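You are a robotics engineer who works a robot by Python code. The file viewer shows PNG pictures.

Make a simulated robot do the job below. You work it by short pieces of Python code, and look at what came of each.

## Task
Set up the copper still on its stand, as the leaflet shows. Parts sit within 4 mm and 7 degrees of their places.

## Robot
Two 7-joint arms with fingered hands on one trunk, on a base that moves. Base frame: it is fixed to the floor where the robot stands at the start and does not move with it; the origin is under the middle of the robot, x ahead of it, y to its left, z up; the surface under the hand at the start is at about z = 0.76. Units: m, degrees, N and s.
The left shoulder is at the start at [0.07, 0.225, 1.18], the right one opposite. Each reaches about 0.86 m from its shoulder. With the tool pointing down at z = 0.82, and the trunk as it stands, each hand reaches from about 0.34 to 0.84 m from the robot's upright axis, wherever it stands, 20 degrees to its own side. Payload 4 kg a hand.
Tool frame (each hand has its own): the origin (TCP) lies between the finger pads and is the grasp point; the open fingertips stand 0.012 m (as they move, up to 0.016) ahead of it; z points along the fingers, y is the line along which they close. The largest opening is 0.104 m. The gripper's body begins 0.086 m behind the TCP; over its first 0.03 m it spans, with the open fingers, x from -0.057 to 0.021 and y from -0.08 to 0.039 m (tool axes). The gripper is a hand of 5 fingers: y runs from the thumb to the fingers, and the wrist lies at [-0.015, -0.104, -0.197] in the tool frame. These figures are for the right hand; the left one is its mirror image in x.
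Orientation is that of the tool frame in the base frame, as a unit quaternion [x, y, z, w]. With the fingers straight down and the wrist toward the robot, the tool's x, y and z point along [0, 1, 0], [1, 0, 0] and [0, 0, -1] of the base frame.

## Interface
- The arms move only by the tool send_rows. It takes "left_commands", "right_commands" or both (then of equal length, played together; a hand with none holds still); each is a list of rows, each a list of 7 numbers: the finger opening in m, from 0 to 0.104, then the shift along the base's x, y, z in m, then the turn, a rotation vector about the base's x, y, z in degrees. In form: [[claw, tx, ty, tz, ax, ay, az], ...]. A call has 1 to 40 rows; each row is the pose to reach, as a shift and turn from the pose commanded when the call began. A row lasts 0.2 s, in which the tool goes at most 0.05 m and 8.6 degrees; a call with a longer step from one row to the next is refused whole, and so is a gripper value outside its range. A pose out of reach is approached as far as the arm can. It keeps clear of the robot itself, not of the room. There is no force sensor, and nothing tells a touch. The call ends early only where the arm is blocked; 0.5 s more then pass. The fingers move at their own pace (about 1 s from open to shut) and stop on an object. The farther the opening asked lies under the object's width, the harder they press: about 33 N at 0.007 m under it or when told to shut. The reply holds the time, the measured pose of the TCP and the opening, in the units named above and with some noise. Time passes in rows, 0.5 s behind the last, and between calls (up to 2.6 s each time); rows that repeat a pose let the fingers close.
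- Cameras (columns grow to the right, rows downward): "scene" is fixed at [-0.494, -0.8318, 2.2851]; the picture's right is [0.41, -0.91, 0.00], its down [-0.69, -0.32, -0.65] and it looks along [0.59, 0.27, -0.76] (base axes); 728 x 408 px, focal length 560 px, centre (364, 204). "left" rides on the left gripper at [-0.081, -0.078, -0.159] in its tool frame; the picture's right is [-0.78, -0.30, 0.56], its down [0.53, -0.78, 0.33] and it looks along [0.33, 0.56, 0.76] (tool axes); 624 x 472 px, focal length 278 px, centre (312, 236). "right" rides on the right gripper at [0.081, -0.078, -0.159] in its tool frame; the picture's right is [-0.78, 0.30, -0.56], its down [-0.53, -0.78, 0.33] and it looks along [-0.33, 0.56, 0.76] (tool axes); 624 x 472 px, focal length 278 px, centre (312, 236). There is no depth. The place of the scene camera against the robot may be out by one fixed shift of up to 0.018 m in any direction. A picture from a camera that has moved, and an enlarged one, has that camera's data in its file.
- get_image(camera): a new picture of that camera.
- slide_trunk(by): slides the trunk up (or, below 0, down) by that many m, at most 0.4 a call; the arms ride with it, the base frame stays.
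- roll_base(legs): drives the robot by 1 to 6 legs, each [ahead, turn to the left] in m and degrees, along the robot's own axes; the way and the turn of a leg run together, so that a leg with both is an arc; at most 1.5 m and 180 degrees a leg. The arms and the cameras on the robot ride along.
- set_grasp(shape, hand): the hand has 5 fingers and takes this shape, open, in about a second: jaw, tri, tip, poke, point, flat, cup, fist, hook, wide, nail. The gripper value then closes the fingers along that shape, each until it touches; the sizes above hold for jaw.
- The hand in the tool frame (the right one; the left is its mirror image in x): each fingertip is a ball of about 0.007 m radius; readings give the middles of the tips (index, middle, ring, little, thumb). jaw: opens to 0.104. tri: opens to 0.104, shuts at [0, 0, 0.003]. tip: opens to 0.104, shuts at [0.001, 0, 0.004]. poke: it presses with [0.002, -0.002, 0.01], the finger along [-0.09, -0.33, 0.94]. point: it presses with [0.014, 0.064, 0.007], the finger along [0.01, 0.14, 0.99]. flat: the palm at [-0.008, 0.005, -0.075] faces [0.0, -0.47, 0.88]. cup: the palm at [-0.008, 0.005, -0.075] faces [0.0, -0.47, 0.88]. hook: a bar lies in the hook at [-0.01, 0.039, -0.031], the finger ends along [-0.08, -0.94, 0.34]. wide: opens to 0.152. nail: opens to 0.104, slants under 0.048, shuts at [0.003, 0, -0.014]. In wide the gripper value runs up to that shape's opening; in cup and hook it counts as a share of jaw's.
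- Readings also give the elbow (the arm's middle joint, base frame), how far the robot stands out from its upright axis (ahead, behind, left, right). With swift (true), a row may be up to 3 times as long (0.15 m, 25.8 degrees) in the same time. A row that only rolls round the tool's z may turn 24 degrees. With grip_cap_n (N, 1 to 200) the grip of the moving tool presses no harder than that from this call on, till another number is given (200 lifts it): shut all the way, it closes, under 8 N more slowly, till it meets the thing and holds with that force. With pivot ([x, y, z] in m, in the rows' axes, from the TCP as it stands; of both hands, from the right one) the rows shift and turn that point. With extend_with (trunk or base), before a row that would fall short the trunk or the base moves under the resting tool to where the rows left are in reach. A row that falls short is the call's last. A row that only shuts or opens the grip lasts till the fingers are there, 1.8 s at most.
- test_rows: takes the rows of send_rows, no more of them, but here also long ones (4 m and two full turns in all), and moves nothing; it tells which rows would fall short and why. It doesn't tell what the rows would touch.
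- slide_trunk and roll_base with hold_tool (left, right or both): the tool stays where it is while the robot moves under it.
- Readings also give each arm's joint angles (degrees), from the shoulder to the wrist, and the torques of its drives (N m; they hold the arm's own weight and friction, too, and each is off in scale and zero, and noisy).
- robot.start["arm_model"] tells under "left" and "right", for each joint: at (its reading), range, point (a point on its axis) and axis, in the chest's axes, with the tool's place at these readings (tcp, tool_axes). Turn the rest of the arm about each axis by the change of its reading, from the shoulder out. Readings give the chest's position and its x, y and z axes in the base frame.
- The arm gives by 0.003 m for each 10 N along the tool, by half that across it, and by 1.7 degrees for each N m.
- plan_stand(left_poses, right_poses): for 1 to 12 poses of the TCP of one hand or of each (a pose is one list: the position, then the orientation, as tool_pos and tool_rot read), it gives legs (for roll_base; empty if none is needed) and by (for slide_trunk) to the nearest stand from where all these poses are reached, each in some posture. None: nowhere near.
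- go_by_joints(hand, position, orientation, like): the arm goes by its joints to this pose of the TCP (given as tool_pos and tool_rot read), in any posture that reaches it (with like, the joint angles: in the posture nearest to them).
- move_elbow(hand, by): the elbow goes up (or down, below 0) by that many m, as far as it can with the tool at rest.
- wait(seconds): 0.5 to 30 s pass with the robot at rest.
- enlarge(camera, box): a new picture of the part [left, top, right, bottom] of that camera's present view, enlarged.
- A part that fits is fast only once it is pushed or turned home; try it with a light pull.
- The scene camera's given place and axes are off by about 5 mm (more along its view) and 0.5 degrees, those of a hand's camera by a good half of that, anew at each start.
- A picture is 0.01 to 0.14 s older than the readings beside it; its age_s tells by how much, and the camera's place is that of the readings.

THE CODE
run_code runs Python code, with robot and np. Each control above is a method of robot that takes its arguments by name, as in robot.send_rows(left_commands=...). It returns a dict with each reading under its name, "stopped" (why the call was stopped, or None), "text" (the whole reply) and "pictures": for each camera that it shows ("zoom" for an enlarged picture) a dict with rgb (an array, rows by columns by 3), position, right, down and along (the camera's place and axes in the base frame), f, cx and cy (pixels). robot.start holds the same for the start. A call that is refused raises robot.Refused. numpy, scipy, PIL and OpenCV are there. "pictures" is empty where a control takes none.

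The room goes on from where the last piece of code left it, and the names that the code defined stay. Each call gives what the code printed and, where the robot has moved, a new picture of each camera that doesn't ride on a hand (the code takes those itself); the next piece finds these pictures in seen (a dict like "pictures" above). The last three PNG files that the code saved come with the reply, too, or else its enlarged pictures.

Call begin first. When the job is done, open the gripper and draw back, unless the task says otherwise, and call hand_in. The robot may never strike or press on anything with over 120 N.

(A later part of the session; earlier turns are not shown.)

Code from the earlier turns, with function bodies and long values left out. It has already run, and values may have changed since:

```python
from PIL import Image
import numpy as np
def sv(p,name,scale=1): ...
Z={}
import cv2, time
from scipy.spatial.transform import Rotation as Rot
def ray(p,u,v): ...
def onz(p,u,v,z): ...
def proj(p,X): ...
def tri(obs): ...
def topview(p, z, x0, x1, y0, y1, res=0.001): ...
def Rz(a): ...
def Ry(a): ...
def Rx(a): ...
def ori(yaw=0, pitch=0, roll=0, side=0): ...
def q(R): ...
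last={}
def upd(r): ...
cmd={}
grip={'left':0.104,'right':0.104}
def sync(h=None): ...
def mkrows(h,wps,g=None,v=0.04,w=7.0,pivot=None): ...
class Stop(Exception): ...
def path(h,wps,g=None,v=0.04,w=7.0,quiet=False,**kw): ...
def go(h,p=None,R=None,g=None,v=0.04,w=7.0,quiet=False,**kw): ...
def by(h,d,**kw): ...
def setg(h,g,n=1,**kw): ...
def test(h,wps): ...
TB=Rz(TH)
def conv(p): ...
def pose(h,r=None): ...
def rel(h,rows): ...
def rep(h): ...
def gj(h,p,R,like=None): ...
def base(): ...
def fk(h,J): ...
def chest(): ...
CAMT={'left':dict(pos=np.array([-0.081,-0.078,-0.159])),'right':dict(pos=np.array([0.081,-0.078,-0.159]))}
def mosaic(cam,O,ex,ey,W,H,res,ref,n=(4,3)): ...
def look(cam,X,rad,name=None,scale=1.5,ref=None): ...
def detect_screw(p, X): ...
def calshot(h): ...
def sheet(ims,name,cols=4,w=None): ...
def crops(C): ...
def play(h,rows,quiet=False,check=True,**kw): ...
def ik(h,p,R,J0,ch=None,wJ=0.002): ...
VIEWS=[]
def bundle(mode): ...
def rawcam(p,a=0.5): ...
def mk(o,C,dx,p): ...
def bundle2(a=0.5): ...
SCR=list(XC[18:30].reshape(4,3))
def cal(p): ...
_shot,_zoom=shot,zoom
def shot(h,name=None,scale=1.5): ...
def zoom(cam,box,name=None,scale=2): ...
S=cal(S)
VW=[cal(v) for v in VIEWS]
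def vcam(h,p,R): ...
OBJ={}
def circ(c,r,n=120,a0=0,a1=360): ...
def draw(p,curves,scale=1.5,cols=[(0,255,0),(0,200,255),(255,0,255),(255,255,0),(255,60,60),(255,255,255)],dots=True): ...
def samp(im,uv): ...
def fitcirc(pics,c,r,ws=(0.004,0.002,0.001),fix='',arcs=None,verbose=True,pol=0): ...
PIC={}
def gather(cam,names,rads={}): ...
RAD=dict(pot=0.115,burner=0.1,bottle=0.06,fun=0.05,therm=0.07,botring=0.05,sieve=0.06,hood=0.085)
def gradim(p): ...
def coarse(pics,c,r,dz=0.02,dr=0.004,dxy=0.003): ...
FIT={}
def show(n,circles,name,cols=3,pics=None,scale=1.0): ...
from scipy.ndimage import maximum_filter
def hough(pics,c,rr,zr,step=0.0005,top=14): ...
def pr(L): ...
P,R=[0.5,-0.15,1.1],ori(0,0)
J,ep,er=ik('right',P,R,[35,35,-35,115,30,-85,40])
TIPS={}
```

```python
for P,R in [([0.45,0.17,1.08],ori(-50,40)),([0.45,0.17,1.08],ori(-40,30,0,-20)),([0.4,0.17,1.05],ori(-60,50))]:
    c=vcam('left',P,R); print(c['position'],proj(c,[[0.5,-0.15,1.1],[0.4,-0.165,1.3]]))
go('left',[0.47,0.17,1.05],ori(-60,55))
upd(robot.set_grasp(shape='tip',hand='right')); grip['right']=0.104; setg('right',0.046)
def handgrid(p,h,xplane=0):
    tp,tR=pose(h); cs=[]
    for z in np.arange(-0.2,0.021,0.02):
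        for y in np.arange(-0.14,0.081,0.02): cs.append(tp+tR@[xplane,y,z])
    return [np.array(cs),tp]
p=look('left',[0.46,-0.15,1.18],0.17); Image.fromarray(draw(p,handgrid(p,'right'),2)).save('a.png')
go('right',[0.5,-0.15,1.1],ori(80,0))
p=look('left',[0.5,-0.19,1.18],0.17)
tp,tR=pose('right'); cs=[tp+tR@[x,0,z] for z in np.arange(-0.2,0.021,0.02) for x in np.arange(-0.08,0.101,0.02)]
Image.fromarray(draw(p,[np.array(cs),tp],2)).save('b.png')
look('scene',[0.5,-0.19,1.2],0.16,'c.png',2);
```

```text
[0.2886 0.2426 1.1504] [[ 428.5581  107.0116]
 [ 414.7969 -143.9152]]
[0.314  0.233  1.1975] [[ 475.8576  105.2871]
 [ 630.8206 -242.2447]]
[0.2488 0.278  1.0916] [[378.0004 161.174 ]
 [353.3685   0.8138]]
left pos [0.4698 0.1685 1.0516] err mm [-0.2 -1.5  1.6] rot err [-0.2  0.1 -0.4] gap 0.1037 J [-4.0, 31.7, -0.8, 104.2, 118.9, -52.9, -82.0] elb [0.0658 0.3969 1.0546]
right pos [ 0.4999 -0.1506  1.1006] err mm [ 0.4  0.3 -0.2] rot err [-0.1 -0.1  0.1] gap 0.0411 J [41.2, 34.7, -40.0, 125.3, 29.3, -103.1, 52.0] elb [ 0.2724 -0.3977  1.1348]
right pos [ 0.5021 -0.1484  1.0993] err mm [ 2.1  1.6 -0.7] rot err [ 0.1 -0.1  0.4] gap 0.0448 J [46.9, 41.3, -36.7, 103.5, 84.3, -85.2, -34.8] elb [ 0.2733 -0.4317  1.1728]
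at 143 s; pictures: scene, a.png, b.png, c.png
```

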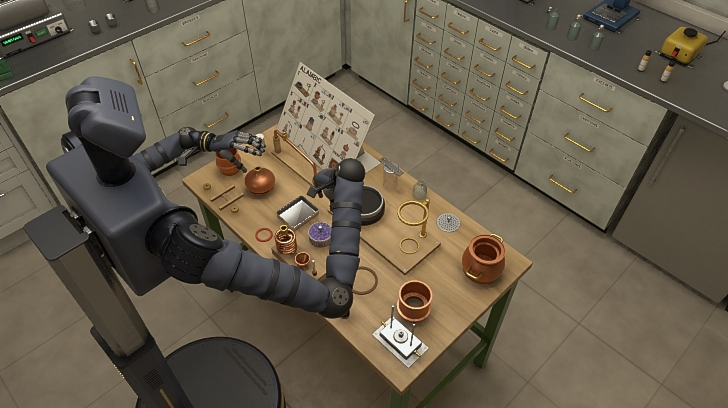

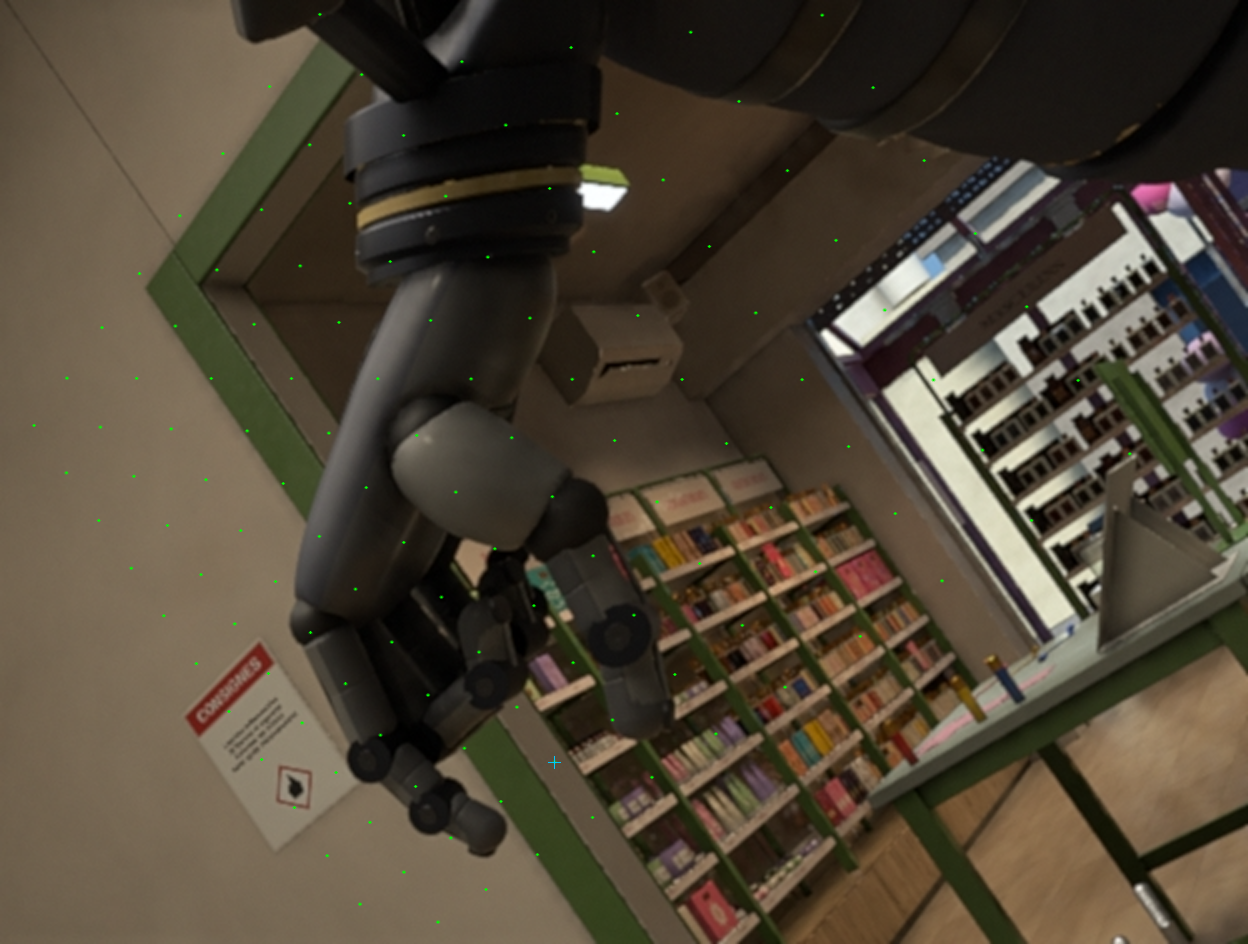

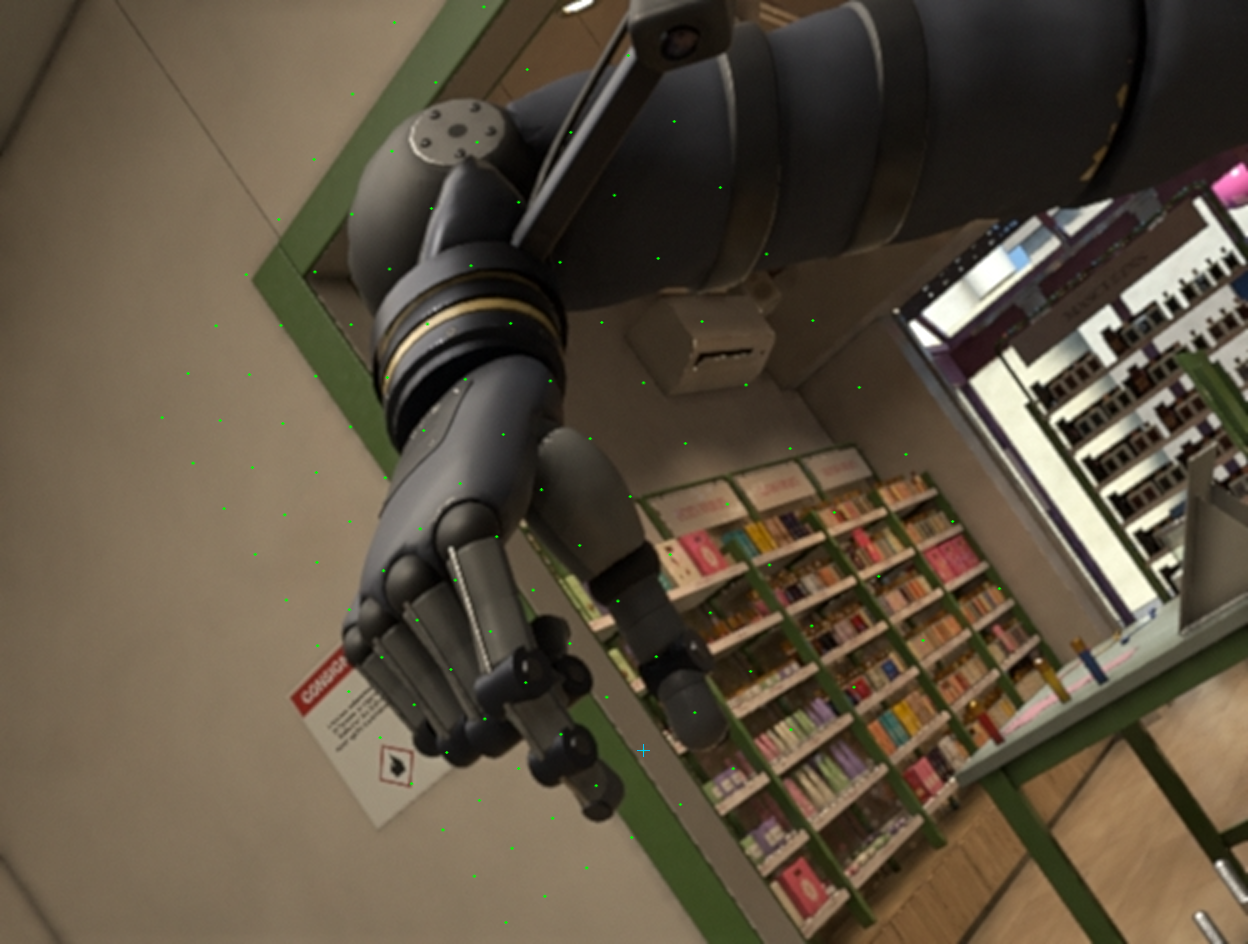

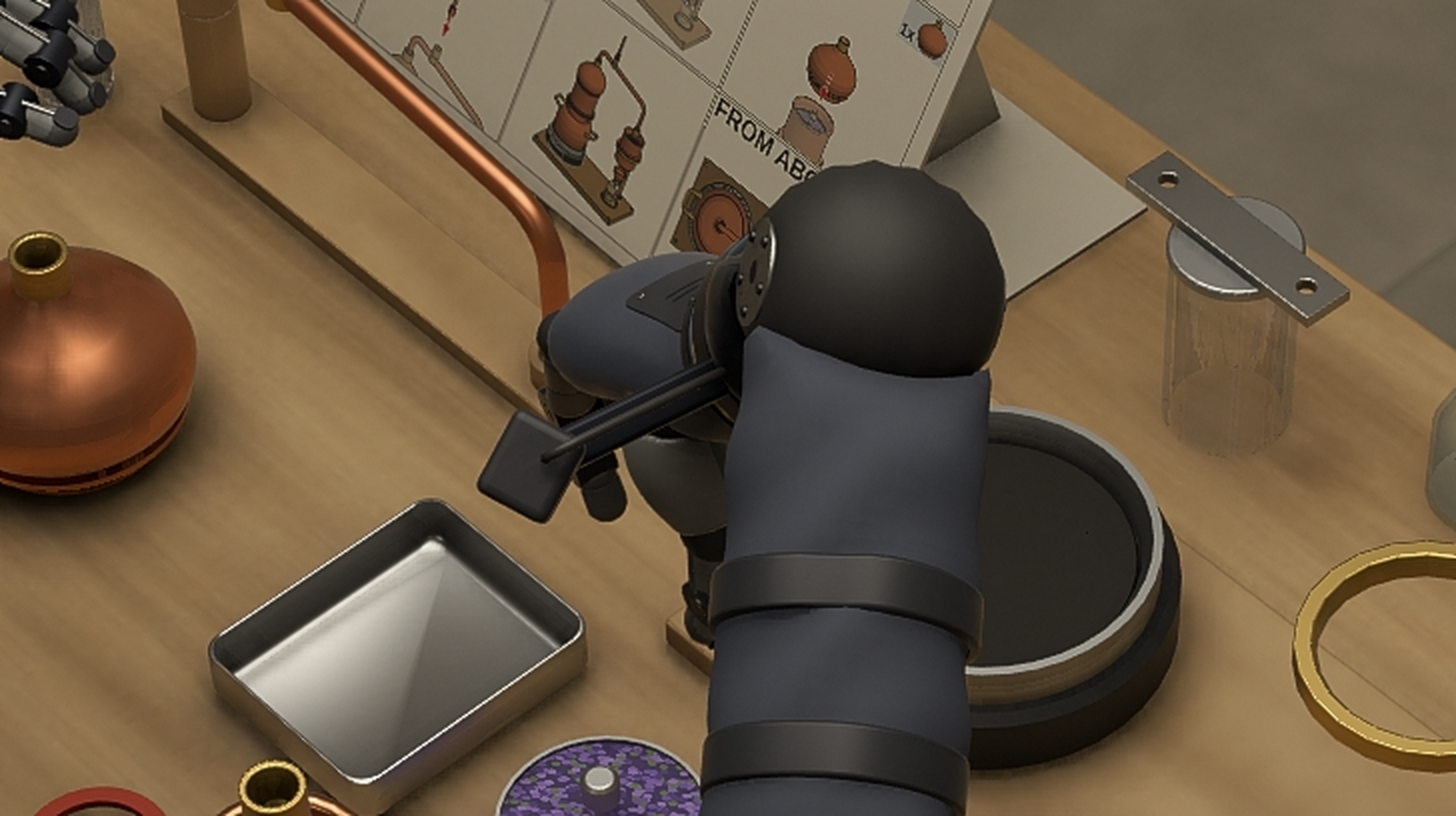

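```python
go('right',[0.5,-0.3,1.08],ori(30,5))
path('left',[([0.4,0.35,1.02],ori(-20,30)),([0.24,0.45,0.9],ori(0,15))])
p=shot('left','a.png',2); print(p['position'])
print(last['text'])
```

```text
right pos [ 0.5019 -0.3007  1.0787] err mm [ 1.9 -0.7 -1.3] rot err [ 0.  -0.2  0.3] gap 0.0448 J [18.5, 66.4, -17.9, 116.7, 68.4, -59.5, 2.9] elb [ 0.139  -0.5215  1.2089]
left pos [0.2397 0.4512 0.9021] err mm [-0.3  1.2  2.1] rot err [-0.1  0.  -0.1] gap 0.1037 J [-55.5, 17.7, 38.6, 118.2, 77.4, -33.0, -46.0] elb [-0.181   0.3352  1.1462]
[0.1249 0.375  1.0334]
clock: 148.1
left_tool_pos: [0.3872, 0.3333, 0.9021]
left_tool_rot: [0.819, 0.559, 0.073, 0.108]
left_finger_gap: 0.1037
left_shape: jaw
left_fingertips: [[-0.0054, 0.0579, 0.0036], [0.0107, 0.0583, 0.0049], [0.0273, 0.06, 0.0001], [0.0434, 0.0572, -0.0189], [0.0001, -0.0595, 0.0022]]
left_joint angles: [-55.5, 17.7, 38.6, 118.2, 77.4, -33.0, -46.0]
left_joint torques: [-5.86, 5.47, 5.07, 5.11, 0.29, 0.82, 0.03]
left_elbow: [-0.0469, 0.3781, 1.1462]
right_tool_pos: [0.3593, -0.4602, 1.0795]
right_tool_rot: [0.648, 0.76, 0.032, 0.031]
right_finger_gap: 0.0448
right_shape: tip
right_fingertips: [[0.0001, 0.0302, 0.0038], [-0.0094, -0.0033, -0.0473], [-0.025, -0.0065, -0.0548], [-0.0374, -0.0083, -0.0623], [-0.0003, -0.0312, 0.0031]]
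right_joint angles: [18.1, 65.7, -17.2, 116.7, 68.1, -60.2, 2.5]
right_joint torques: [6.94, 7.56, 7.8, 1.36, -0.06, 0.67, 0.02]
right_elbow: [-0.0591, -0.5363, 1.2077]
left joints allow a turn about the tool's z of: [230.0, -40.0]
trunk travel left (down, up): [-0.831, 0.109]
robot x, y, heading: [0.0014, 0.0005, -20.4]
stands out: [0.544, 0.27, 0.523, 0.602]
chest position: [0.0002, -0.0006, 1.3359]
chest axes: [[0.9362, -0.3515, -0.0002], [0.3515, 0.9362, 0.0], [0.0002, 0.0, 1.0]]
at 148 s; pictures: scene, a.png
```

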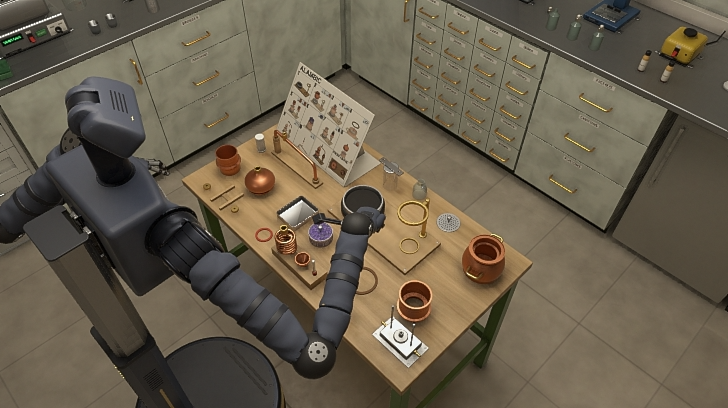

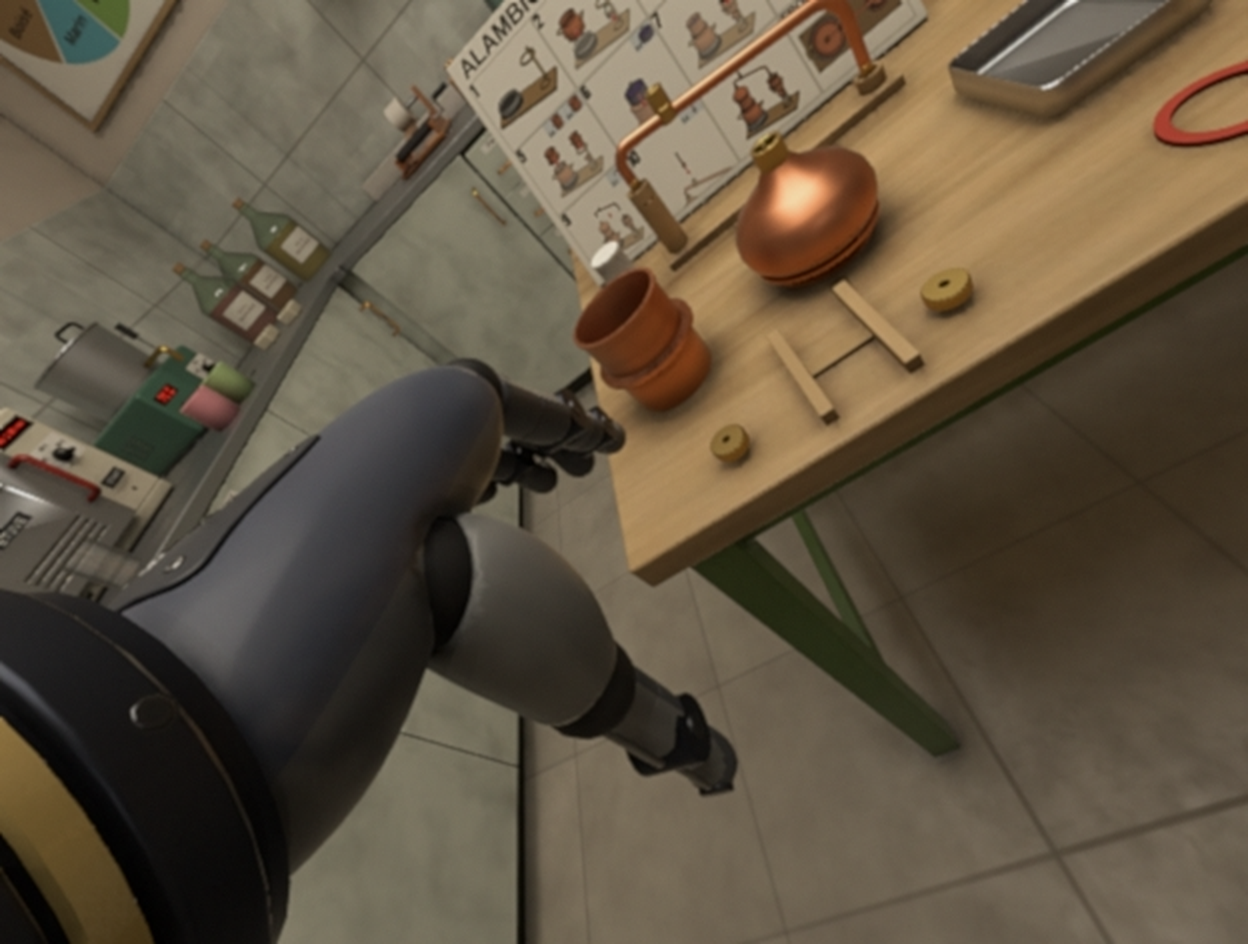

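```python
print('leg foot',onz(p,945/2,750/2,0),'stretcher',onz(p,800/2,515/2,0.2),'corner',onz(p,632/2,572/2,0.76), 'right leg',onz(Z['B'],1022/2,630/2,0))
bp=PIC['bottle']
print('bar',tri([(bp[0],238,102),(bp[2],31,508-472)]))
z_bar=tri([(bp[0],238,102),(bp[2],31,508-472)])[0][2]
print(onz(bp[0],146,31,z_bar))
print('posts',[onz(Z['B'],u/2,v/2,0.87) for u,v in [(512,270),(634,377)]],[onz(Z['B'],u/2,v/2,0.785) for u,v in [(501,397),(616,500)]])
print('ringpost',tri([(PIC['ring'][0],313*728/500,90*728/500),(PIC['ring'][2],(1294-1000)*728/500,21*728/500)]))
tp_=PIC['therm']; k=728/500
print('therm top',tri([(tp_[0],248*k,(427-324)*k),(tp_[1],(737-500)*k,(454-324)*k),(tp_[2],(1278-1000)*k,(491-324)*k)]))
print('block',tri([(tp_[0],305*k,(473-324)*k),(tp_[1],(809-500)*k,(548-324)*k),(tp_[2],(1297-1000)*k,(458-324)*k)]),tri([(tp_[0],238*k,(520-324)*k),(tp_[1],(626-500)*k,(552-324)*k),(tp_[2],(1201-1000)*k,(588-324)*k)]))
print('tray',[onz(Z['M2'],u/2,v/2,0.78) for u,v in [(298,192),(444,88),(550,176),(402,280)]])
vv=VW[0]; print('cartridge',onz(vv,72*624/500,321*624/500,0.81))
def cyl(c,r,z0,z1,ri=0):
    def f(P):
        d=np.linalg.norm(P[:,:2]-np.array(c)[:2],axis=1); a=np.maximum(d-r,(ri-d) if ri else -1); b=np.maximum(z0-P[:,2],P[:,2]-z1)
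        return np.where((a>0)&(b>0),np.hypot(a,b),np.maximum(a,b))
    return f
def box(lo,hi):
    lo,hi=np.array(lo),np.array(hi)
    def f(P):
        d=np.maximum(lo-P,P-hi); return np.linalg.norm(np.maximum(d,0),axis=1)+np.minimum(d.max(1),0)
    return f
def cap(a,b,r):
    a,b=np.array(a),np.array(b)
    def f(P):
        t=np.clip((P-a)@(b-a)/((b-a)@(b-a)),0,1); return np.linalg.norm(P-a-t[:,None]*(b-a),axis=1)-r
    return f
def uni(*fs): return lambda P: np.min([f(P) for f in fs],0)
BU=FIT['burner'][:2].copy(); RG=np.array([0.7457,-0.2722])
ENV=dict(table=box([0.37,-0.595,0.72],[0.995,0.535,0.76]),board=box([0.655,-0.337,0.76],[0.836,0.044,0.7755]),
 burner=uni(cyl(BU,0.078,0.77,0.81),cyl(BU,0.07,0.77,0.83,0.064),cyl(BU,0.07,0.77,0.8175)),ring=cyl(RG,0.049,0.9445,0.9545,0.041),post=uni(cyl([0.815,-0.272],0.007,0.77,0.963),cap([0.79,-0.272,0.95],[0.815,-0.272,0.95],0.006)),botring=cyl(RG,0.033,0.77,0.78,0.028),
 leaflet=uni(*[box([0.76+0.135*t,0.075,0.76+0.29*t-0.02],[0.96,0.495,0.76+0.29*t+0.01]) for t in np.linspace(0,1,11)]),
 tube=uni(cyl([0.925,-0.015],0.03,0.76,0.86),box([0.9,-0.075,0.85],[0.95,0.045,0.87])),
 bottle=uni(cyl(FIT['bottle'],0.026,0.76,0.805),cyl(FIT['bottle'],0.0135,0.76,0.833)),
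 sieve=uni(cyl(FIT['sieve'],0.042,0.76,0.763),cyl(FIT['sieve'],0.007,0.76,0.793)),
 pot=uni(cyl(FIT['pot'],0.07,0.76,0.835),cyl(FIT['pot'],0.056,0.76,0.871),box([0.76,-0.53,0.82],[0.955,-0.455,0.85])),
 col=uni(cyl(FIT['col'],0.05,0.76,0.845),cyl(FIT['col'],0.054,0.76,0.78)),gask=cyl(FIT['gask'],0.053,0.76,0.766,0.044),
 basket=uni(cyl(FIT['basket'],0.042,0.76,0.797),cyl(FIT['basket'],0.007,0.76,0.822)),
 block=box([0.4,-0.165,0.76],[0.473,0.035,0.79]),coil=uni(cyl(FIT['coil'],0.033,0.79,0.88),cyl(FIT['coil'],0.012,0.79,0.905)),fun=cyl(FIT['fun'],0.023,0.79,0.822),therm=cyl([0.436,-0.139],0.007,0.79,0.865),
 filt=uni(box([0.39,-0.58,0.76],[0.50,-0.42,0.80]),box([0.43,-0.555,0.76],[0.46,-0.45,0.885])),cart=cyl([0.44,-0.32],0.02,0.76,0.82),tray=box([0.49,0.02,0.76],[0.63,0.135,0.785]),
 hood=uni(cyl(FIT['hood'],0.06,0.76,0.83),cyl(FIT['hood'],0.012,0.76,0.86)),bucket=cyl(FIT['bucket'],0.047,0.76,0.851),white=cyl([0.68,0.48],0.018,0.76,0.83),
 pipe=uni(box([0.695,0.15,0.76],[0.74,0.42,0.77]),box([0.705,0.16,0.76],[0.73,0.412,0.895])))
def hand_sph(h,shape,g):
    S_=[(-0.015,-0.104,-0.197,0.046),(-0.015,-0.072,-0.154,0.04),(-0.015,-0.035,-0.12,0.028),(0.0,0.0,-0.098,0.02),(-0.035,0,-0.098,0.02),(0.005,-0.025,-0.085,0.018),(0.087,-0.085,-0.17,0.026),(0.05,-0.08,-0.16,0.012)]
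    mcp=[(0.012,0.032,-0.072),(-0.008,0.033,-0.07),(-0.028,0.03,-0.073),(-0.046,0.024,-0.078)]
    yy=g/2+0.007; dz=-max(0,g-0.1)*0.3
    act={'tip':1,'nail':1,'tri':2}.get(shape,4)
    tips=[(0.006,yy,0.004),(-0.011,yy,0.004),(-0.027,yy,0),(-0.043,yy+0.002,-0.013)]
    if shape=='tri': tips[:2]=[(0.008,yy,0.004),(-0.009,yy,0.004)]
    if shape in('tip','nail'): tips[0]=(0,yy,0.004 if shape=='tip' or g>0.05 else -0.014)
    def chain(pts,r):
        for a,b in zip(pts[:-1],pts[1:]):
            for t in (0,0.33,0.66): S_.append(tuple(np.array(a)*(1-t)+np.array(b)*t)+(r,))
    for i in range(4):
        m=np.array(mcp[i]); S_.append(tuple(m)+(0.012,))
        if i<act:
            t=np.array(tips[i])+[0,0,dz]; pip=m*0.5+t*0.5+[0,max(0.004,0.014-0.1*g)+0.003,0]; dip=m*0.22+t*0.78+[0,0.009,0]
            chain([m,pip,dip,t],0.0085); S_.append(tuple(t)+(0.007,))
        else:
            x=[0,-0.009,-0.025,-0.04][i]; z=[0,-0.029,-0.035,-0.045][i]
            chain([m,(x,0.03,z),(x,0.003,z-0.002),(x,-0.005,z-0.02)],0.0085)
    tt=np.array([0,-yy,(0.003 if shape!='nail' or g>0.05 else -0.014)+dz])
    chain([(0.005,-0.025,-0.085),(0.003,-0.035-0.25*g,-0.053),tt+[0,-0.007,-0.021]],0.012); chain([tt+[0,-0.007,-0.021],tt],0.009); S_.append(tuple(tt)+(0.007,))
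    A=np.array(S_)
    if h=='left': A[:,0]*=-1
    return A
def clear(h,poses,shape,g,skip=(),held=None,elbow=None,thr=0.02,n=6,verbose=True):
    A=hand_sph(h,shape,g)
    if held is not None: A=np.vstack([A,held])
    PP=[poses[0]]
    for (a,Ra),(b,Rb) in zip(poses[:-1],poses[1:]):
        rv=Rot.from_matrix(Rb@Ra.T).as_rotvec(); m=max(n,int(np.linalg.norm(np.array(b)-a)/0.01))
        PP+=[(np.array(a)+(np.array(b)-a)*t,Rot.from_rotvec(rv*t).as_matrix()@Ra) for t in np.linspace(0,1,m+1)[1:]]
    out={}
    for k,(p,R) in enumerate(PP):
        P=np.array(p)+A[:,:3]@R.T; rr=A[:,3]; lab=A[:,:3]
        if elbow is not None:
            F=np.array([P[0]*(1-t)+np.array(elbow)*t for t in np.linspace(0,1,9)]); P=np.vstack([P,F]); rr=np.r_[rr,[0.05]*9]; lab=np.vstack([lab,np.ones((9,3))])
        for nme,f in ENV.items():
            if nme in skip: continue
            d=f(P)-rr; i=d.argmin()
            if d[i]<thr and (nme not in out or d[i]<out[nme][0]): out[nme]=(d[i],k/max(1,len(PP)-1),lab[i])
    if verbose: print('clear:',', '.join('%s %.0fmm @%.2f %s'%(k,v[0]*1000,v[1],np.round(v[2]*1000).astype(int)) for k,v in out.items()) or 'free')
    return out
def side(h,yaw,down):
    # index finger on top, fingers pointing along heading yaw, pitched down by `down`
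    z=Rz(yaw)@np.array([np.cos(np.radians(down)),0,-np.sin(np.radians(down))]); y=Rz(yaw)@np.array([0,-1. if h=='right' else 1.,0])
    return np.stack([np.cross(y,z),y,z],1)
for yaw in (0,20,40,60):
    for dn in (15,25,35,45):
        print(yaw,dn,end=' '); R=side('right',yaw,dn); clear('right',[(np.r_[RG,0.805],R),(np.r_[RG,0.82],R)],'tri',0.07,skip=['botring'])
```

```text
leg foot [0.401  0.5076 0.    ] stretcher [0.7708 0.5068 0.2   ] corner [0.3674 0.5407 0.76  ] right leg [ 0.9456 -0.5746  0.    ]
bar (array([ 0.9062, -0.0647,  0.8665]), [0.0005, 0.0005])
[0.909  0.015  0.8665]
posts [array([ 0.4955, -0.4278,  0.87  ]), array([ 0.4951, -0.5102,  0.87  ])] [array([ 0.4766, -0.4433,  0.785 ]), array([ 0.4767, -0.5232,  0.785 ])]
ringpost (array([ 0.8132, -0.2715,  0.9592]), [0.0003, 0.0003])
therm top (array([ 0.436 , -0.1451,  0.8664]), [0.0007, 0.0009, 0.0004])
block (array([ 0.4717, -0.1651,  0.7907]), [0.0003, 0.0003, 0.0006]) (array([ 0.4012, -0.1647,  0.7962]), [0.002, 0.0016, 0.0016])
tray [array([0.5131, 0.1516, 0.78  ]), array([0.6308, 0.1549, 0.78  ]), array([0.6307, 0.0554, 0.78  ]), array([0.5148, 0.0557, 0.78  ])]
cartridge [ 0.4184 -0.3014  0.81  ]
0 15 clear: table 9mm @0.00 [-46  24 -78], board -7mm @0.00 [-46  24 -78]
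0 25 clear: table 19mm @0.00 [-40  30 -45], board 4mm @0.00 [-40  30 -45]
0 35 clear: board 13mm @0.00 [-9 42  4]
0 45 clear: board 13mm @0.00 [-9 42  4]
20 15 clear: table 9mm @0.00 [-46  24 -78], board -7mm @0.00 [-46  24 -78]
20 25 clear: table 19mm @0.00 [-40  30 -45], board 4mm @0.00 [-40  30 -45]
20 35 clear: board 13mm @0.00 [-9 42  4]
20 45 clear: board 13mm @0.00 [-9 42  4]
40 15 clear: table 9mm @0.00 [-46  24 -78], board -6mm @0.00 [-40  30 -45]
40 25 clear: table 19mm @0.00 [-40  30 -45], board 4mm @0.00 [-40  30 -45]
40 35 clear: board 13mm @0.00 [-9 42  4]
40 45 clear: board 13mm @0.00 [-9 42  4]
60 15 clear: table 9mm @0.00 [-46  24 -78], board -6mm @0.00 [-40  30 -45], post 20mm @0.00 [ 8 42  4], col -39mm @0.00 [ -15 -104 -197]
60 25 clear: table 19mm @0.00 [-40  30 -45], board 4mm @0.00 [-40  30 -45], post 19mm @0.00 [ 8 42  4], col -14mm @0.00 [ -15 -104 -197]
60 35 clear: board 13mm @0.00 [-9 42  4], post 18mm @0.00 [ 8 42  4], col 15mm @0.00 [ -15  -72 -154]
60 45 clear: board 13mm @0.00 [-9 42  4], post 18mm @0.00 [ 8 42  4]
at 148 s; pictures: none, as the robot has not moved
```

```python
ENV['tube']=uni(cyl([0.9075,-0.025],0.03,0.76,0.865),box([0.893,-0.08,0.855],[0.922,0.03,0.87]))
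ENV['filt']=uni(box([0.42,-0.57,0.76],[0.53,-0.40,0.80]),box([0.47,-0.53,0.76],[0.50,-0.42,0.895]))
ENV['cart']=cyl([0.418,-0.301],0.025,0.76,0.83); ENV['tray']=box([0.51,0.05,0.76],[0.635,0.158,0.785]); ENV['therm']=cyl([0.436,-0.145],0.007,0.79,0.87)
def unwrap(p,c,r,z0,z1,res=0.0002):
    az=np.radians(np.arange(-180,180,0.4)); zs=np.arange(z1,z0,-res)
    P=np.stack([c[0]+r*np.cos(az)[None]+0*zs[:,None],c[1]+r*np.sin(az)[None]+0*zs[:,None],zs[:,None]+0*az[None]],-1)
    im=samp(np.asarray(p['rgb']).astype(np.uint8),proj(p,P)).copy()
    for a in range(-180,180,30): x=int((a+180)/0.4); cv2.line(im,(x,0),(x,12),(0,255,0)); cv2.putText(im,str(a),(x+2,12),0,0.4,(0,255,0))
    return im
sheet([unwrap(p,FIT['bottle'],0.0262,0.76,0.80) for p in PIC['bottle']],'a.png',1)
def tv(p,c,z,half=0.12,res=0.0004,grid=0.02):
    im=topview(p,z,c[0]-half,c[0]+half,c[1]-half,c[1]+half,res).copy(); n=im.shape[0]
    for k in np.arange(-int(half/grid),int(half/grid)+1):
        for j in np.arange(-int(half/grid),int(half/grid)+1):
            cv2.circle(im,(int(round((half+k*grid)/res)),int(round((half+j*grid)/res))),1 if (k or j) else 2,(0,255,0),-1)
    return im
sheet([tv(p,FIT['pot'],0.84) for p in PIC['pot']]+[tv(cal(VIEWS[3]),FIT['pot'],0.84)],'b.png',2)
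# chest corner estimate (start picture)
for yy in (-0.13,-0.16):
    o,d=ray(S,160,318); o=TB@o; d=TB@d; print(o+d*(yy-o[1])/d[1]); o,d=ray(S,196,285); o=TB@o; d=TB@d; print(o+d*(yy-o[1])/d[1])
def CH(u,v,hd,z): return np.array([u,v,z]),Rz(hd)
JN=[35,35,-25,90,35,-75,15]
for nm,P,R in [('bottle',[0.953,-0.132,0.83],ori(60)),('pot',[0.857,-0.492,0.855],ori(0)),('pot',[0.857,-0.492,0.855],ori(-30)),('sieve',[0.929,-0.292,0.79],ori(60)),('sieve',[0.929,-0.292,0.79],ori(-60))]:
    for st in [(0.25,-0.1,0,1.25),(0.3,-0.15,0,1.2)]:
        J,ep,er=ik('right',P,R,JN,CH(*st)); print(nm,st,np.round(J),round(ep,1),round(er,1))
```

```text
[-0.0862 -0.13    1.1051]
[ 0.0435 -0.13    1.065 ]
[-0.1036 -0.16    1.1552]
[ 0.0207 -0.16    1.1168]
bottle (0.25, -0.1, 0, 1.25) [ 64.  -7. -19.  11.  49. -54. -65.] 0.3 0.1
bottle (0.3, -0.15, 0, 1.2) [ 51.   1. -37.  54.  49. -66. -35.] 0.0 0.0
pot (0.25, -0.1, 0, 1.25) [ 25.  41. -19.  82.  39. -60.  10.] 0.0 0.0
pot (0.3, -0.15, 0, 1.2) [ 19.  44. -16. 103.  36. -72.  21.] 0.0 0.0
pot (0.25, -0.1, 0, 1.25) [ 25.  34. -18.  85.  14. -73.  43.] 0.0 0.0
pot (0.3, -0.15, 0, 1.2) [ 21.  34. -16. 105.  12. -88.  48.] 0.0 0.0
sieve (0.25, -0.1, 0, 1.25) [ 52.  10. -19.  28.  58. -63. -73.] 0.1 0.0
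sieve (0.3, -0.15, 0, 1.2) [ 41.  19. -30.  65.  59. -69. -47.] 0.0 0.0
sieve (0.25, -0.1, 0, 1.25) [ 49.   2. -41.  40.  -7. -80.  90.] 0.0 0.0
sieve (0.3, -0.15, 0, 1.2) [ 42.   2. -38.  64. -12. -98.  88.] 0.0 0.0
at 148 s; pictures: a.png, b.png
```

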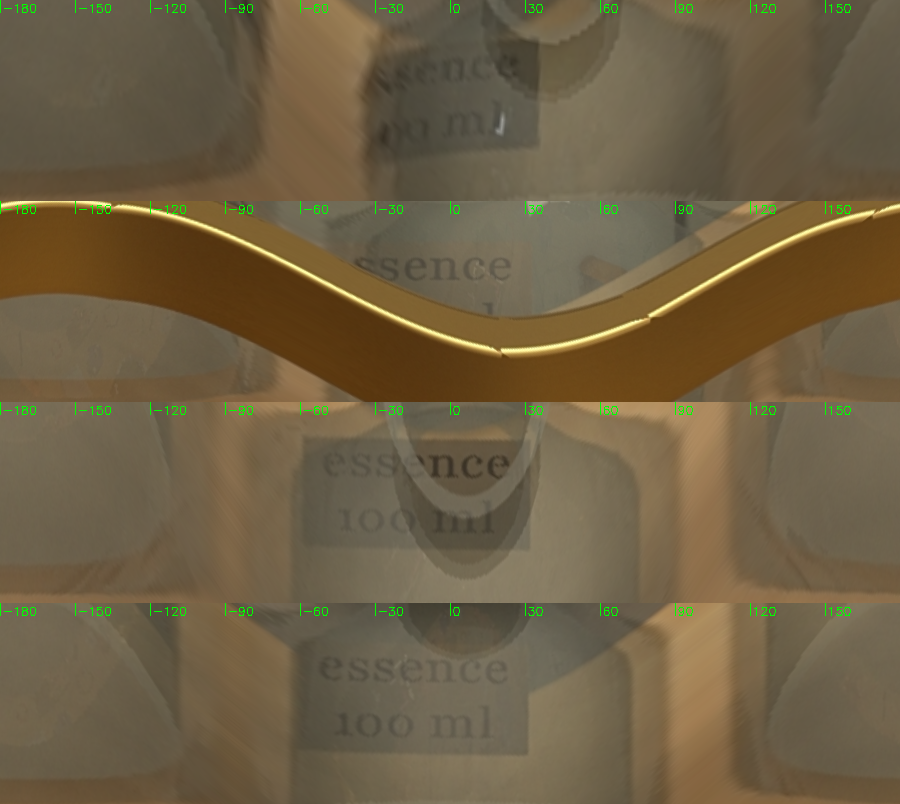

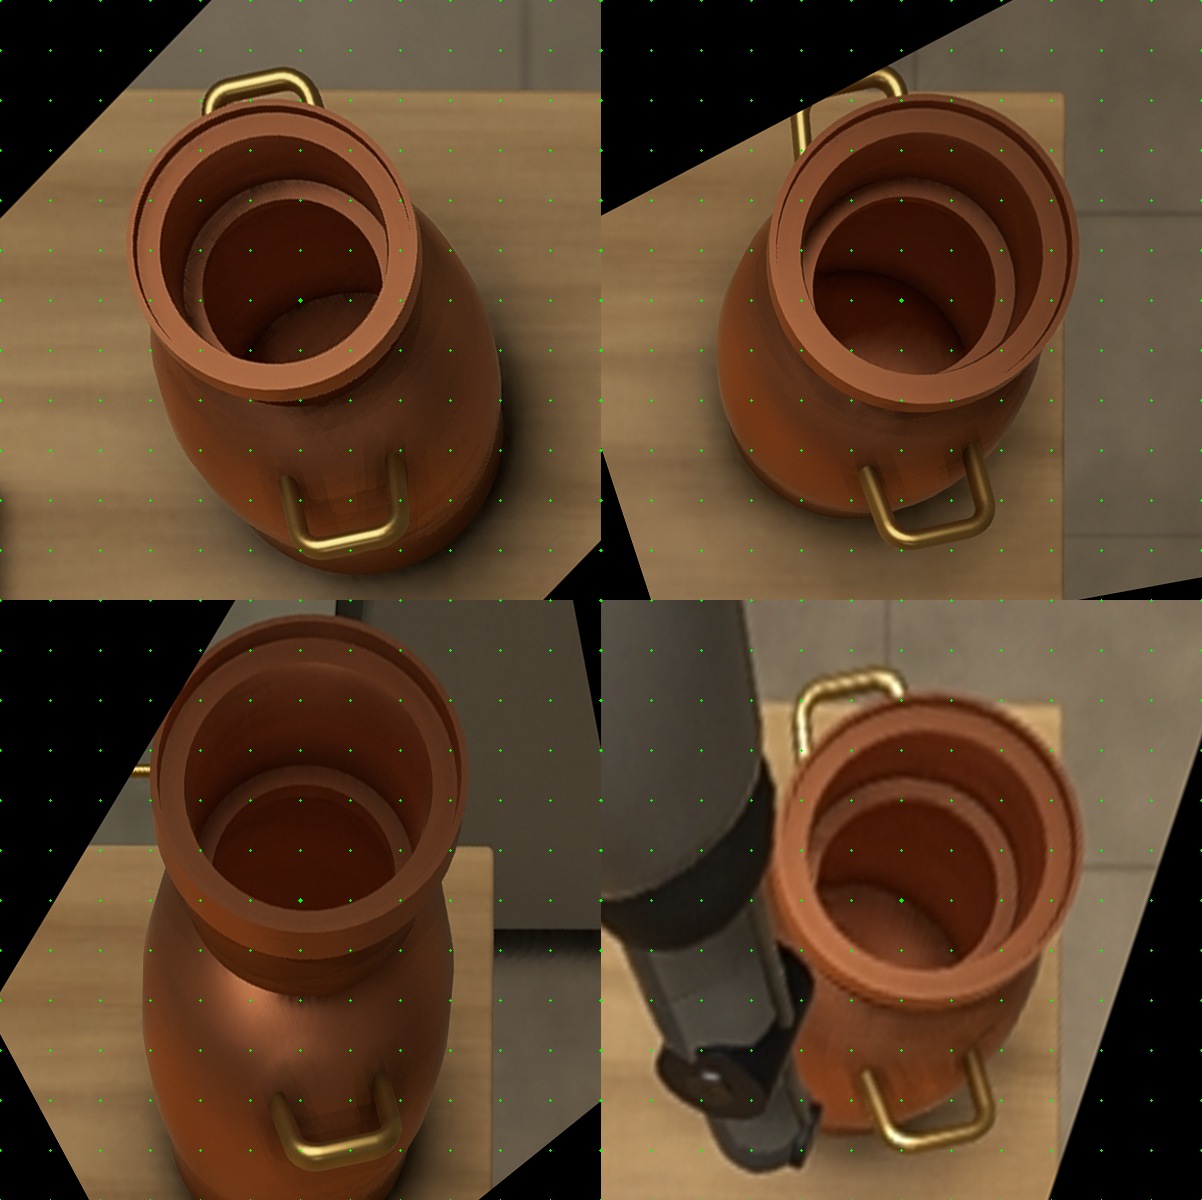

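```python
def drive(u,v,hd=0,back=False):
    b=base(); d=np.array([u,v])-b[:2]; L=np.linalg.norm(d); legs=[]
    if L>0.015:
        a=np.degrees(np.arctan2(d[1],d[0]))
        if back: a=(a+360)%360-180; L=-L
        if abs(a-b[2])>1.5: legs.append([0,a-b[2]])
        legs.append([L,0]); 
        if abs(hd-a)>1.5: legs.append([0,hd-a])
    else: legs=[[0,hd-b[2]]]
    r=upd(robot.roll_base(legs=[[float(a),float(b_)] for a,b_ in legs])); sync(); print('legs',np.round(legs,3).tolist(),'stopped',r['stopped'],'base',base())
def trunk(z):
    r=upd(robot.slide_trunk(by=float(z-chest()[0][2]))); sync(); print('trunk',chest()[0],r['stopped'])
path('left',[([0.27,0.47,1.05],ori(0,25)),([0.33,0.47,1.2],ori(0,35))])
go('right',[0.5,-0.3,1.2],ori(30,15))
drive(0.27,-0.12,0)
rep('left');rep('right')
```

```text
left pos [0.33   0.4692 1.1987] err mm [-0.  -0.8 -1.3] rot err [-0.1  0.3 -0.1] gap 0.1037 J [-45.0, 31.5, 73.0, 137.6, 83.7, -52.6, -12.7] elb [-0.1218  0.4136  1.1408]
right pos [ 0.5015 -0.3014  1.2013] err mm [ 1.5 -1.4  1.3] rot err [-0.3 -0.2  0.3] gap 0.0448 J [20.6, 73.2, -5.4, 121.3, 80.0, -59.7, 4.7] elb [ 0.1291 -0.5403  1.2507]
legs [[0.0, -25.124], [0.295, 0.0], [0.0, 24.224]] stopped None base [ 0.259  -0.1216 -1.4   ]
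left pos [0.6062 0.3353 1.1981] err mm [0. 0. 0.] rot err [0. 0. 0.] gap 0.1037 J [-44.9, 31.4, 72.9, 137.7, 83.6, -52.5, -12.8] elb [0.1522 0.2957 1.1399]
right pos [ 0.7472 -0.4411  1.2003] err mm [0. 0. 0.] rot err [0. 0. 0.] gap 0.0451 J [20.4, 73.2, -5.3, 121.4, 80.0, -59.5, 4.8] elb [ 0.3691 -0.6639  1.2523]
at 156 s; pictures: scene
```

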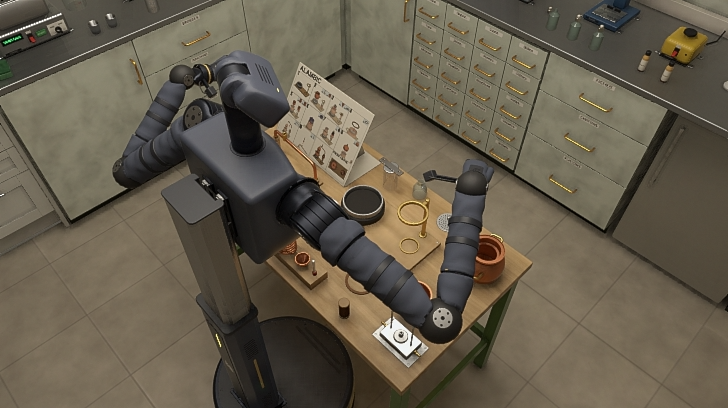

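```python
trunk(1.25)
upd(robot.set_grasp(shape='tri',hand='right')); grip['right']=0.104; shape={'right':'tri','left':'jaw'}
setg('right',0.05,quiet=True)
B0=FIT['bottle'][:2].copy()
R=ori(30,0); Pg=np.r_[B0,0.8295]
J,ep,er=ik('right',Pg,R,JN); c,C=chest(); el=c+C@fk('right',J)[2][3]; print(J,ep,el)
clear('right',[(Pg+[0,0,0.15],R),(Pg,R)],'tri',0.05,elbow=el,thr=0.05)
test('right',[(Pg+[0,0,0.17],R),(Pg,R)])
```

```text
trunk [ 0.2566 -0.1203  1.2513] None
[ 51.4949  -3.1793 -38.9567  41.5656  31.0794 -50.4286  -5.4955] 0.020097567556021968 [ 0.5883 -0.3234  1.0589]
clear: bottle 12mm @1.00 [  0 -32   3], ring 33mm @1.00 [1000 1000 1000], post 31mm @1.00 [1000 1000 1000]
every row is in reach
right fingertips at the last pose, as now bent (base frame): [[0.87, -0.455, 0.825], [0.873, -0.473, 0.825], [0.837, -0.494, 0.884], [0.837, -0.505, 0.89], [0.808, -0.473, 0.826]]
at 161 s; pictures: scene
```

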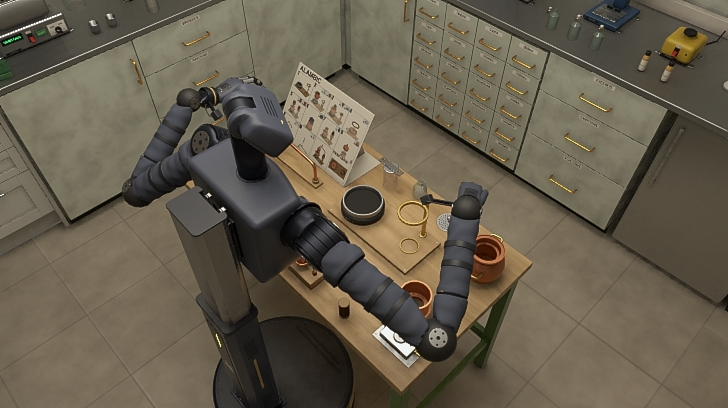

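```python
def est(h):
    p=_shot(h); o,C=rawcam(p); R=C@CAMT[h]['R'].T; return o-R@CAMT[h]['p'],R
def servo(h,P,R=None,n=2,tol=0.0007,v=0.02):
    P=np.array(P,float); R=cmd[h][1] if R is None else R
    for i in range(n):
        upd(robot.wait(seconds=0.5)); p,Rm=est(h); e=P-p; er=Rot.from_matrix(R@Rm.T).as_rotvec()
        if np.linalg.norm(e)<tol and np.degrees(np.linalg.norm(er))<0.4: break
        go(h,cmd[h][0]+e*(1 if i==0 else 0.7),Rot.from_rotvec(er).as_matrix()@cmd[h][1],v=v,quiet=True)
    p,Rm=est(h); print('servo err mm',np.round((p-P)*1000,1),'rot',np.round(np.degrees(Rot.from_matrix(Rm@R.T).as_rotvec()),1))
def elb(h): return TB.T@np.array(last[h+'_elbow'])
R=ori(20,0)
path('right',[([0.88,-0.25,1.05],R),(Pg+[0,0,0.14],R)])
clear('right',[(Pg+[0,0,0.14],R),(Pg,R)],'tri',0.05,elbow=elb('right')-[0,0,0.1],thr=0.05)
go('right',Pg+[0,0,0.04],v=0.02); servo('right',Pg+[0,0,0.04],R)
clear('right',[(Pg,R),(Pg,R)],'tri',0.05,elbow=elb('right')-[0,0,0.03],thr=0.05)
p=look('right',FIT['bottle'][:3],0.05); x=fitcirc([p],FIT['bottle'][:3],FIT['bottle'][3],ws=(0.002,0.001),fix='zr')
Image.fromarray(draw(p,[circ(x[:3],x[3],40),Pg])).save('a.png'); look('scene',Pg+[0,0,0.05],0.13,'b.png');
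```

```text
right pos [ 0.9526 -0.1306  0.969 ] err mm [-0.8  1.7 -0.5] rot err [-0.1  0.   0. ] gap 0.0494 J [62.2, 4.8, -52.0, 61.5, 34.8, -68.6, 21.4] elb [ 0.6169 -0.369   1.109 ]
clear: ring 11mm @1.00 [1000 1000 1000], bottle 11mm @1.00 [  0 -32   3], post 20mm @1.00 [1000 1000 1000]
right pos [ 0.9525 -0.132   0.8676] err mm [-0.9  0.3 -1.9] rot err [-0.1  0.   0.2] gap 0.0494 J [55.5, 2.3, -53.6, 51.6, 31.2, -55.6, 19.2] elb [ 0.6041 -0.3535  1.0767]
servo err mm [-1.   0.5 -0.4] rot [0.3 0.4 0. ]
clear: ring 30mm @0.00 [1000 1000 1000], post 32mm @0.00 [1000 1000 1000], bottle 11mm @0.00 [  0 -32   3]
circle [ 0.9529 -0.1323  0.8331] r 0.0135 med|e| 0.25 inl 0.82
at 168 s; pictures: scene, a.png, b.png
```

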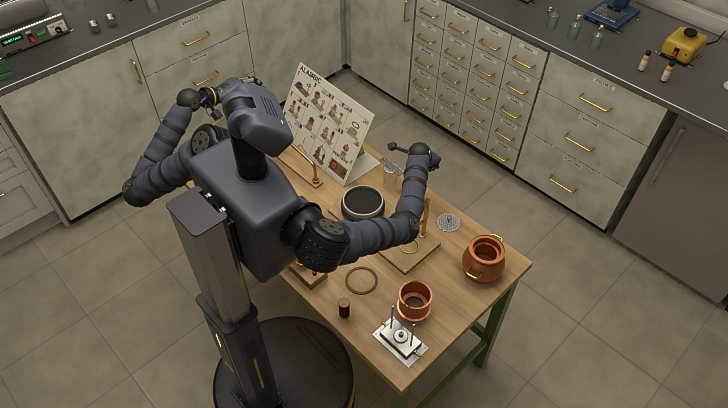

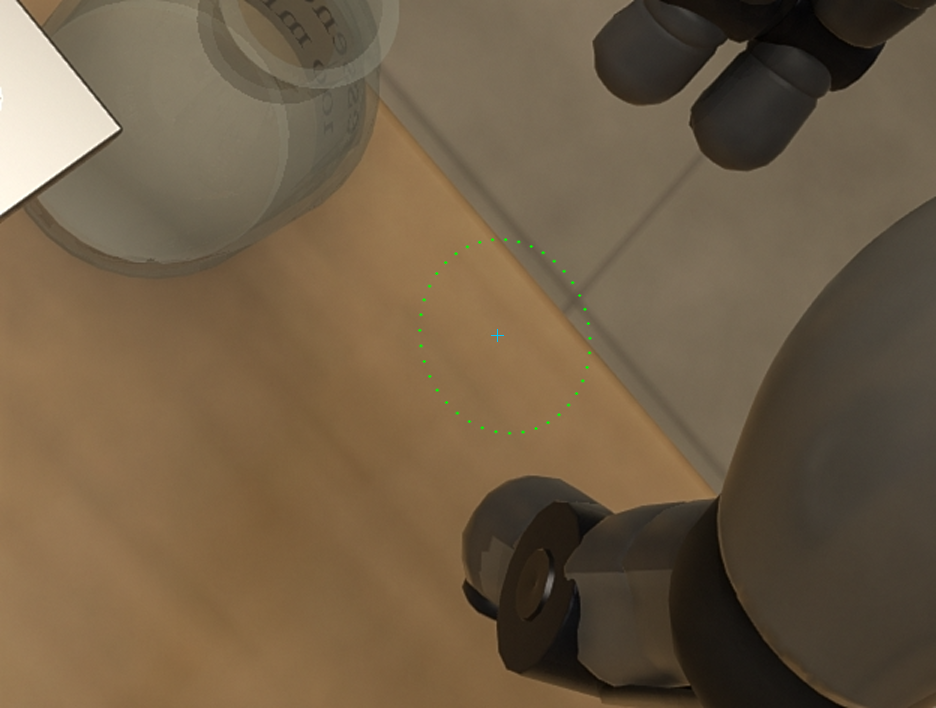

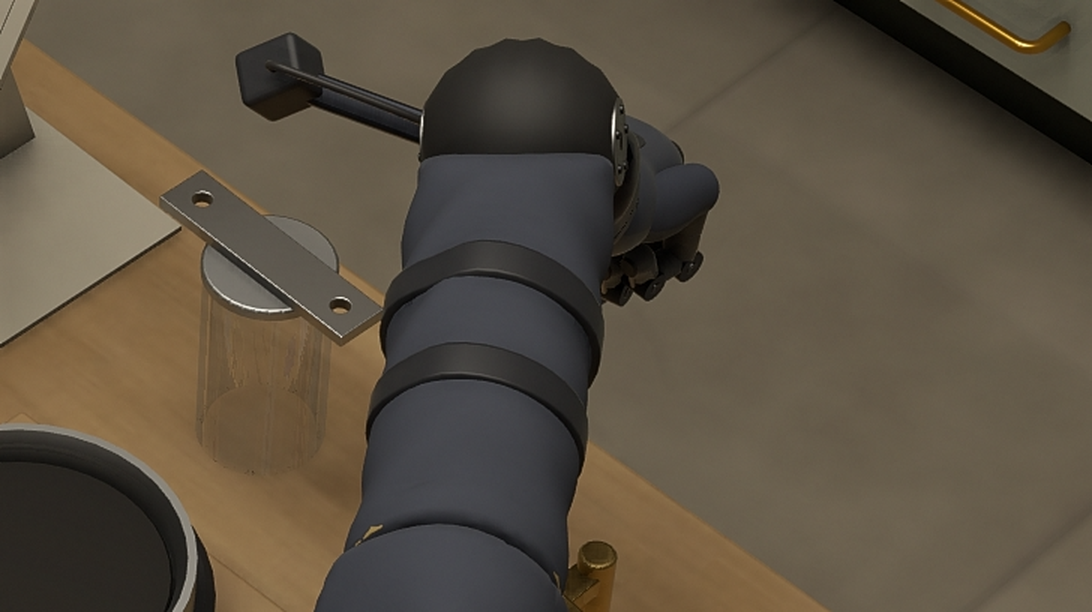

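```python
p=shot('right'); tp,tR=est('right')
curves=[circ(FIT[n][:3],FIT[n][3],60) for n in ('bottle','sieve','ring','burner','pot')]+[np.array([0.9062,-0.0647,0.8665])]+list(SCR)
Image.fromarray(draw(p,curves,2)).save('a.png')
ps=look('scene',Pg+[0,0,0.05],0.2)
Image.fromarray(draw(ps,[tp+tR@np.array(a) for a in [(-0.015,-0.104,-0.197),(0.081,-0.078,-0.159),(0,0,0)]]+curves,2)).save('b.png')
pl=shot('left'); Image.fromarray(draw(pl,curves+[circ(FIT[n][:3],FIT[n][3],30) for n in ('hood','pipeA','pipeB','bucket')],2)).save('c.png')
print(last['text'])
```

```text
clock: 168.3
left_tool_pos: [0.686, 0.0934, 1.116]
left_tool_rot: [0.799, 0.522, 0.162, 0.251]
left_finger_gap: 0.1037
left_shape: jaw
left_fingertips: [[-0.0054, 0.0579, 0.0036], [0.0107, 0.0583, 0.0049], [0.0273, 0.06, 0.0001], [0.0434, 0.0572, -0.0189], [0.0001, -0.0595, 0.0022]]
left_joint angles: [-45.0, 31.5, 72.9, 137.6, 83.6, -52.4, -12.7]
left_joint torques: [-1.88, 8.14, 5.4, 1.7, 0.15, 1.07, 0.02]
left_elbow: [0.2482, 0.222, 1.0534]
right_tool_pos: [0.8392, -0.4694, 0.8691]
right_tool_rot: [0.715, 0.699, 0.001, -0.004]
right_finger_gap: 0.0494
right_shape: tri
right_fingertips: [[0.0087, 0.0322, 0.0038], [-0.0082, 0.0321, 0.0042], [-0.025, -0.0065, -0.0548], [-0.0363, -0.0087, -0.0625], [0.0003, -0.033, 0.0027]]
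right_joint angles: [55.7, 2.3, -53.3, 51.7, 31.7, -56.0, 18.9]
right_joint torques: [15.17, -1.38, 4.32, 4.03, -0.12, 0.55, -0.01]
right_elbow: [0.4334, -0.5449, 1.0774]
right joints allow a turn about the tool's z of: [60.0, -40.0]
trunk travel left (down, up): [-0.746, 0.194]
robot x, y, heading: [0.1971, -0.2074, -22.7]
stands out: [0.763, 0.27, 0.529, 0.308]
chest position: [0.1957, -0.2053, 1.2513]
chest axes: [[0.9217, -0.3879, -0.0001], [0.3879, 0.9217, -0.0002], [0.0002, 0.0001, 1.0]]
at 168 s; pictures: a.png, b.png, c.png
```

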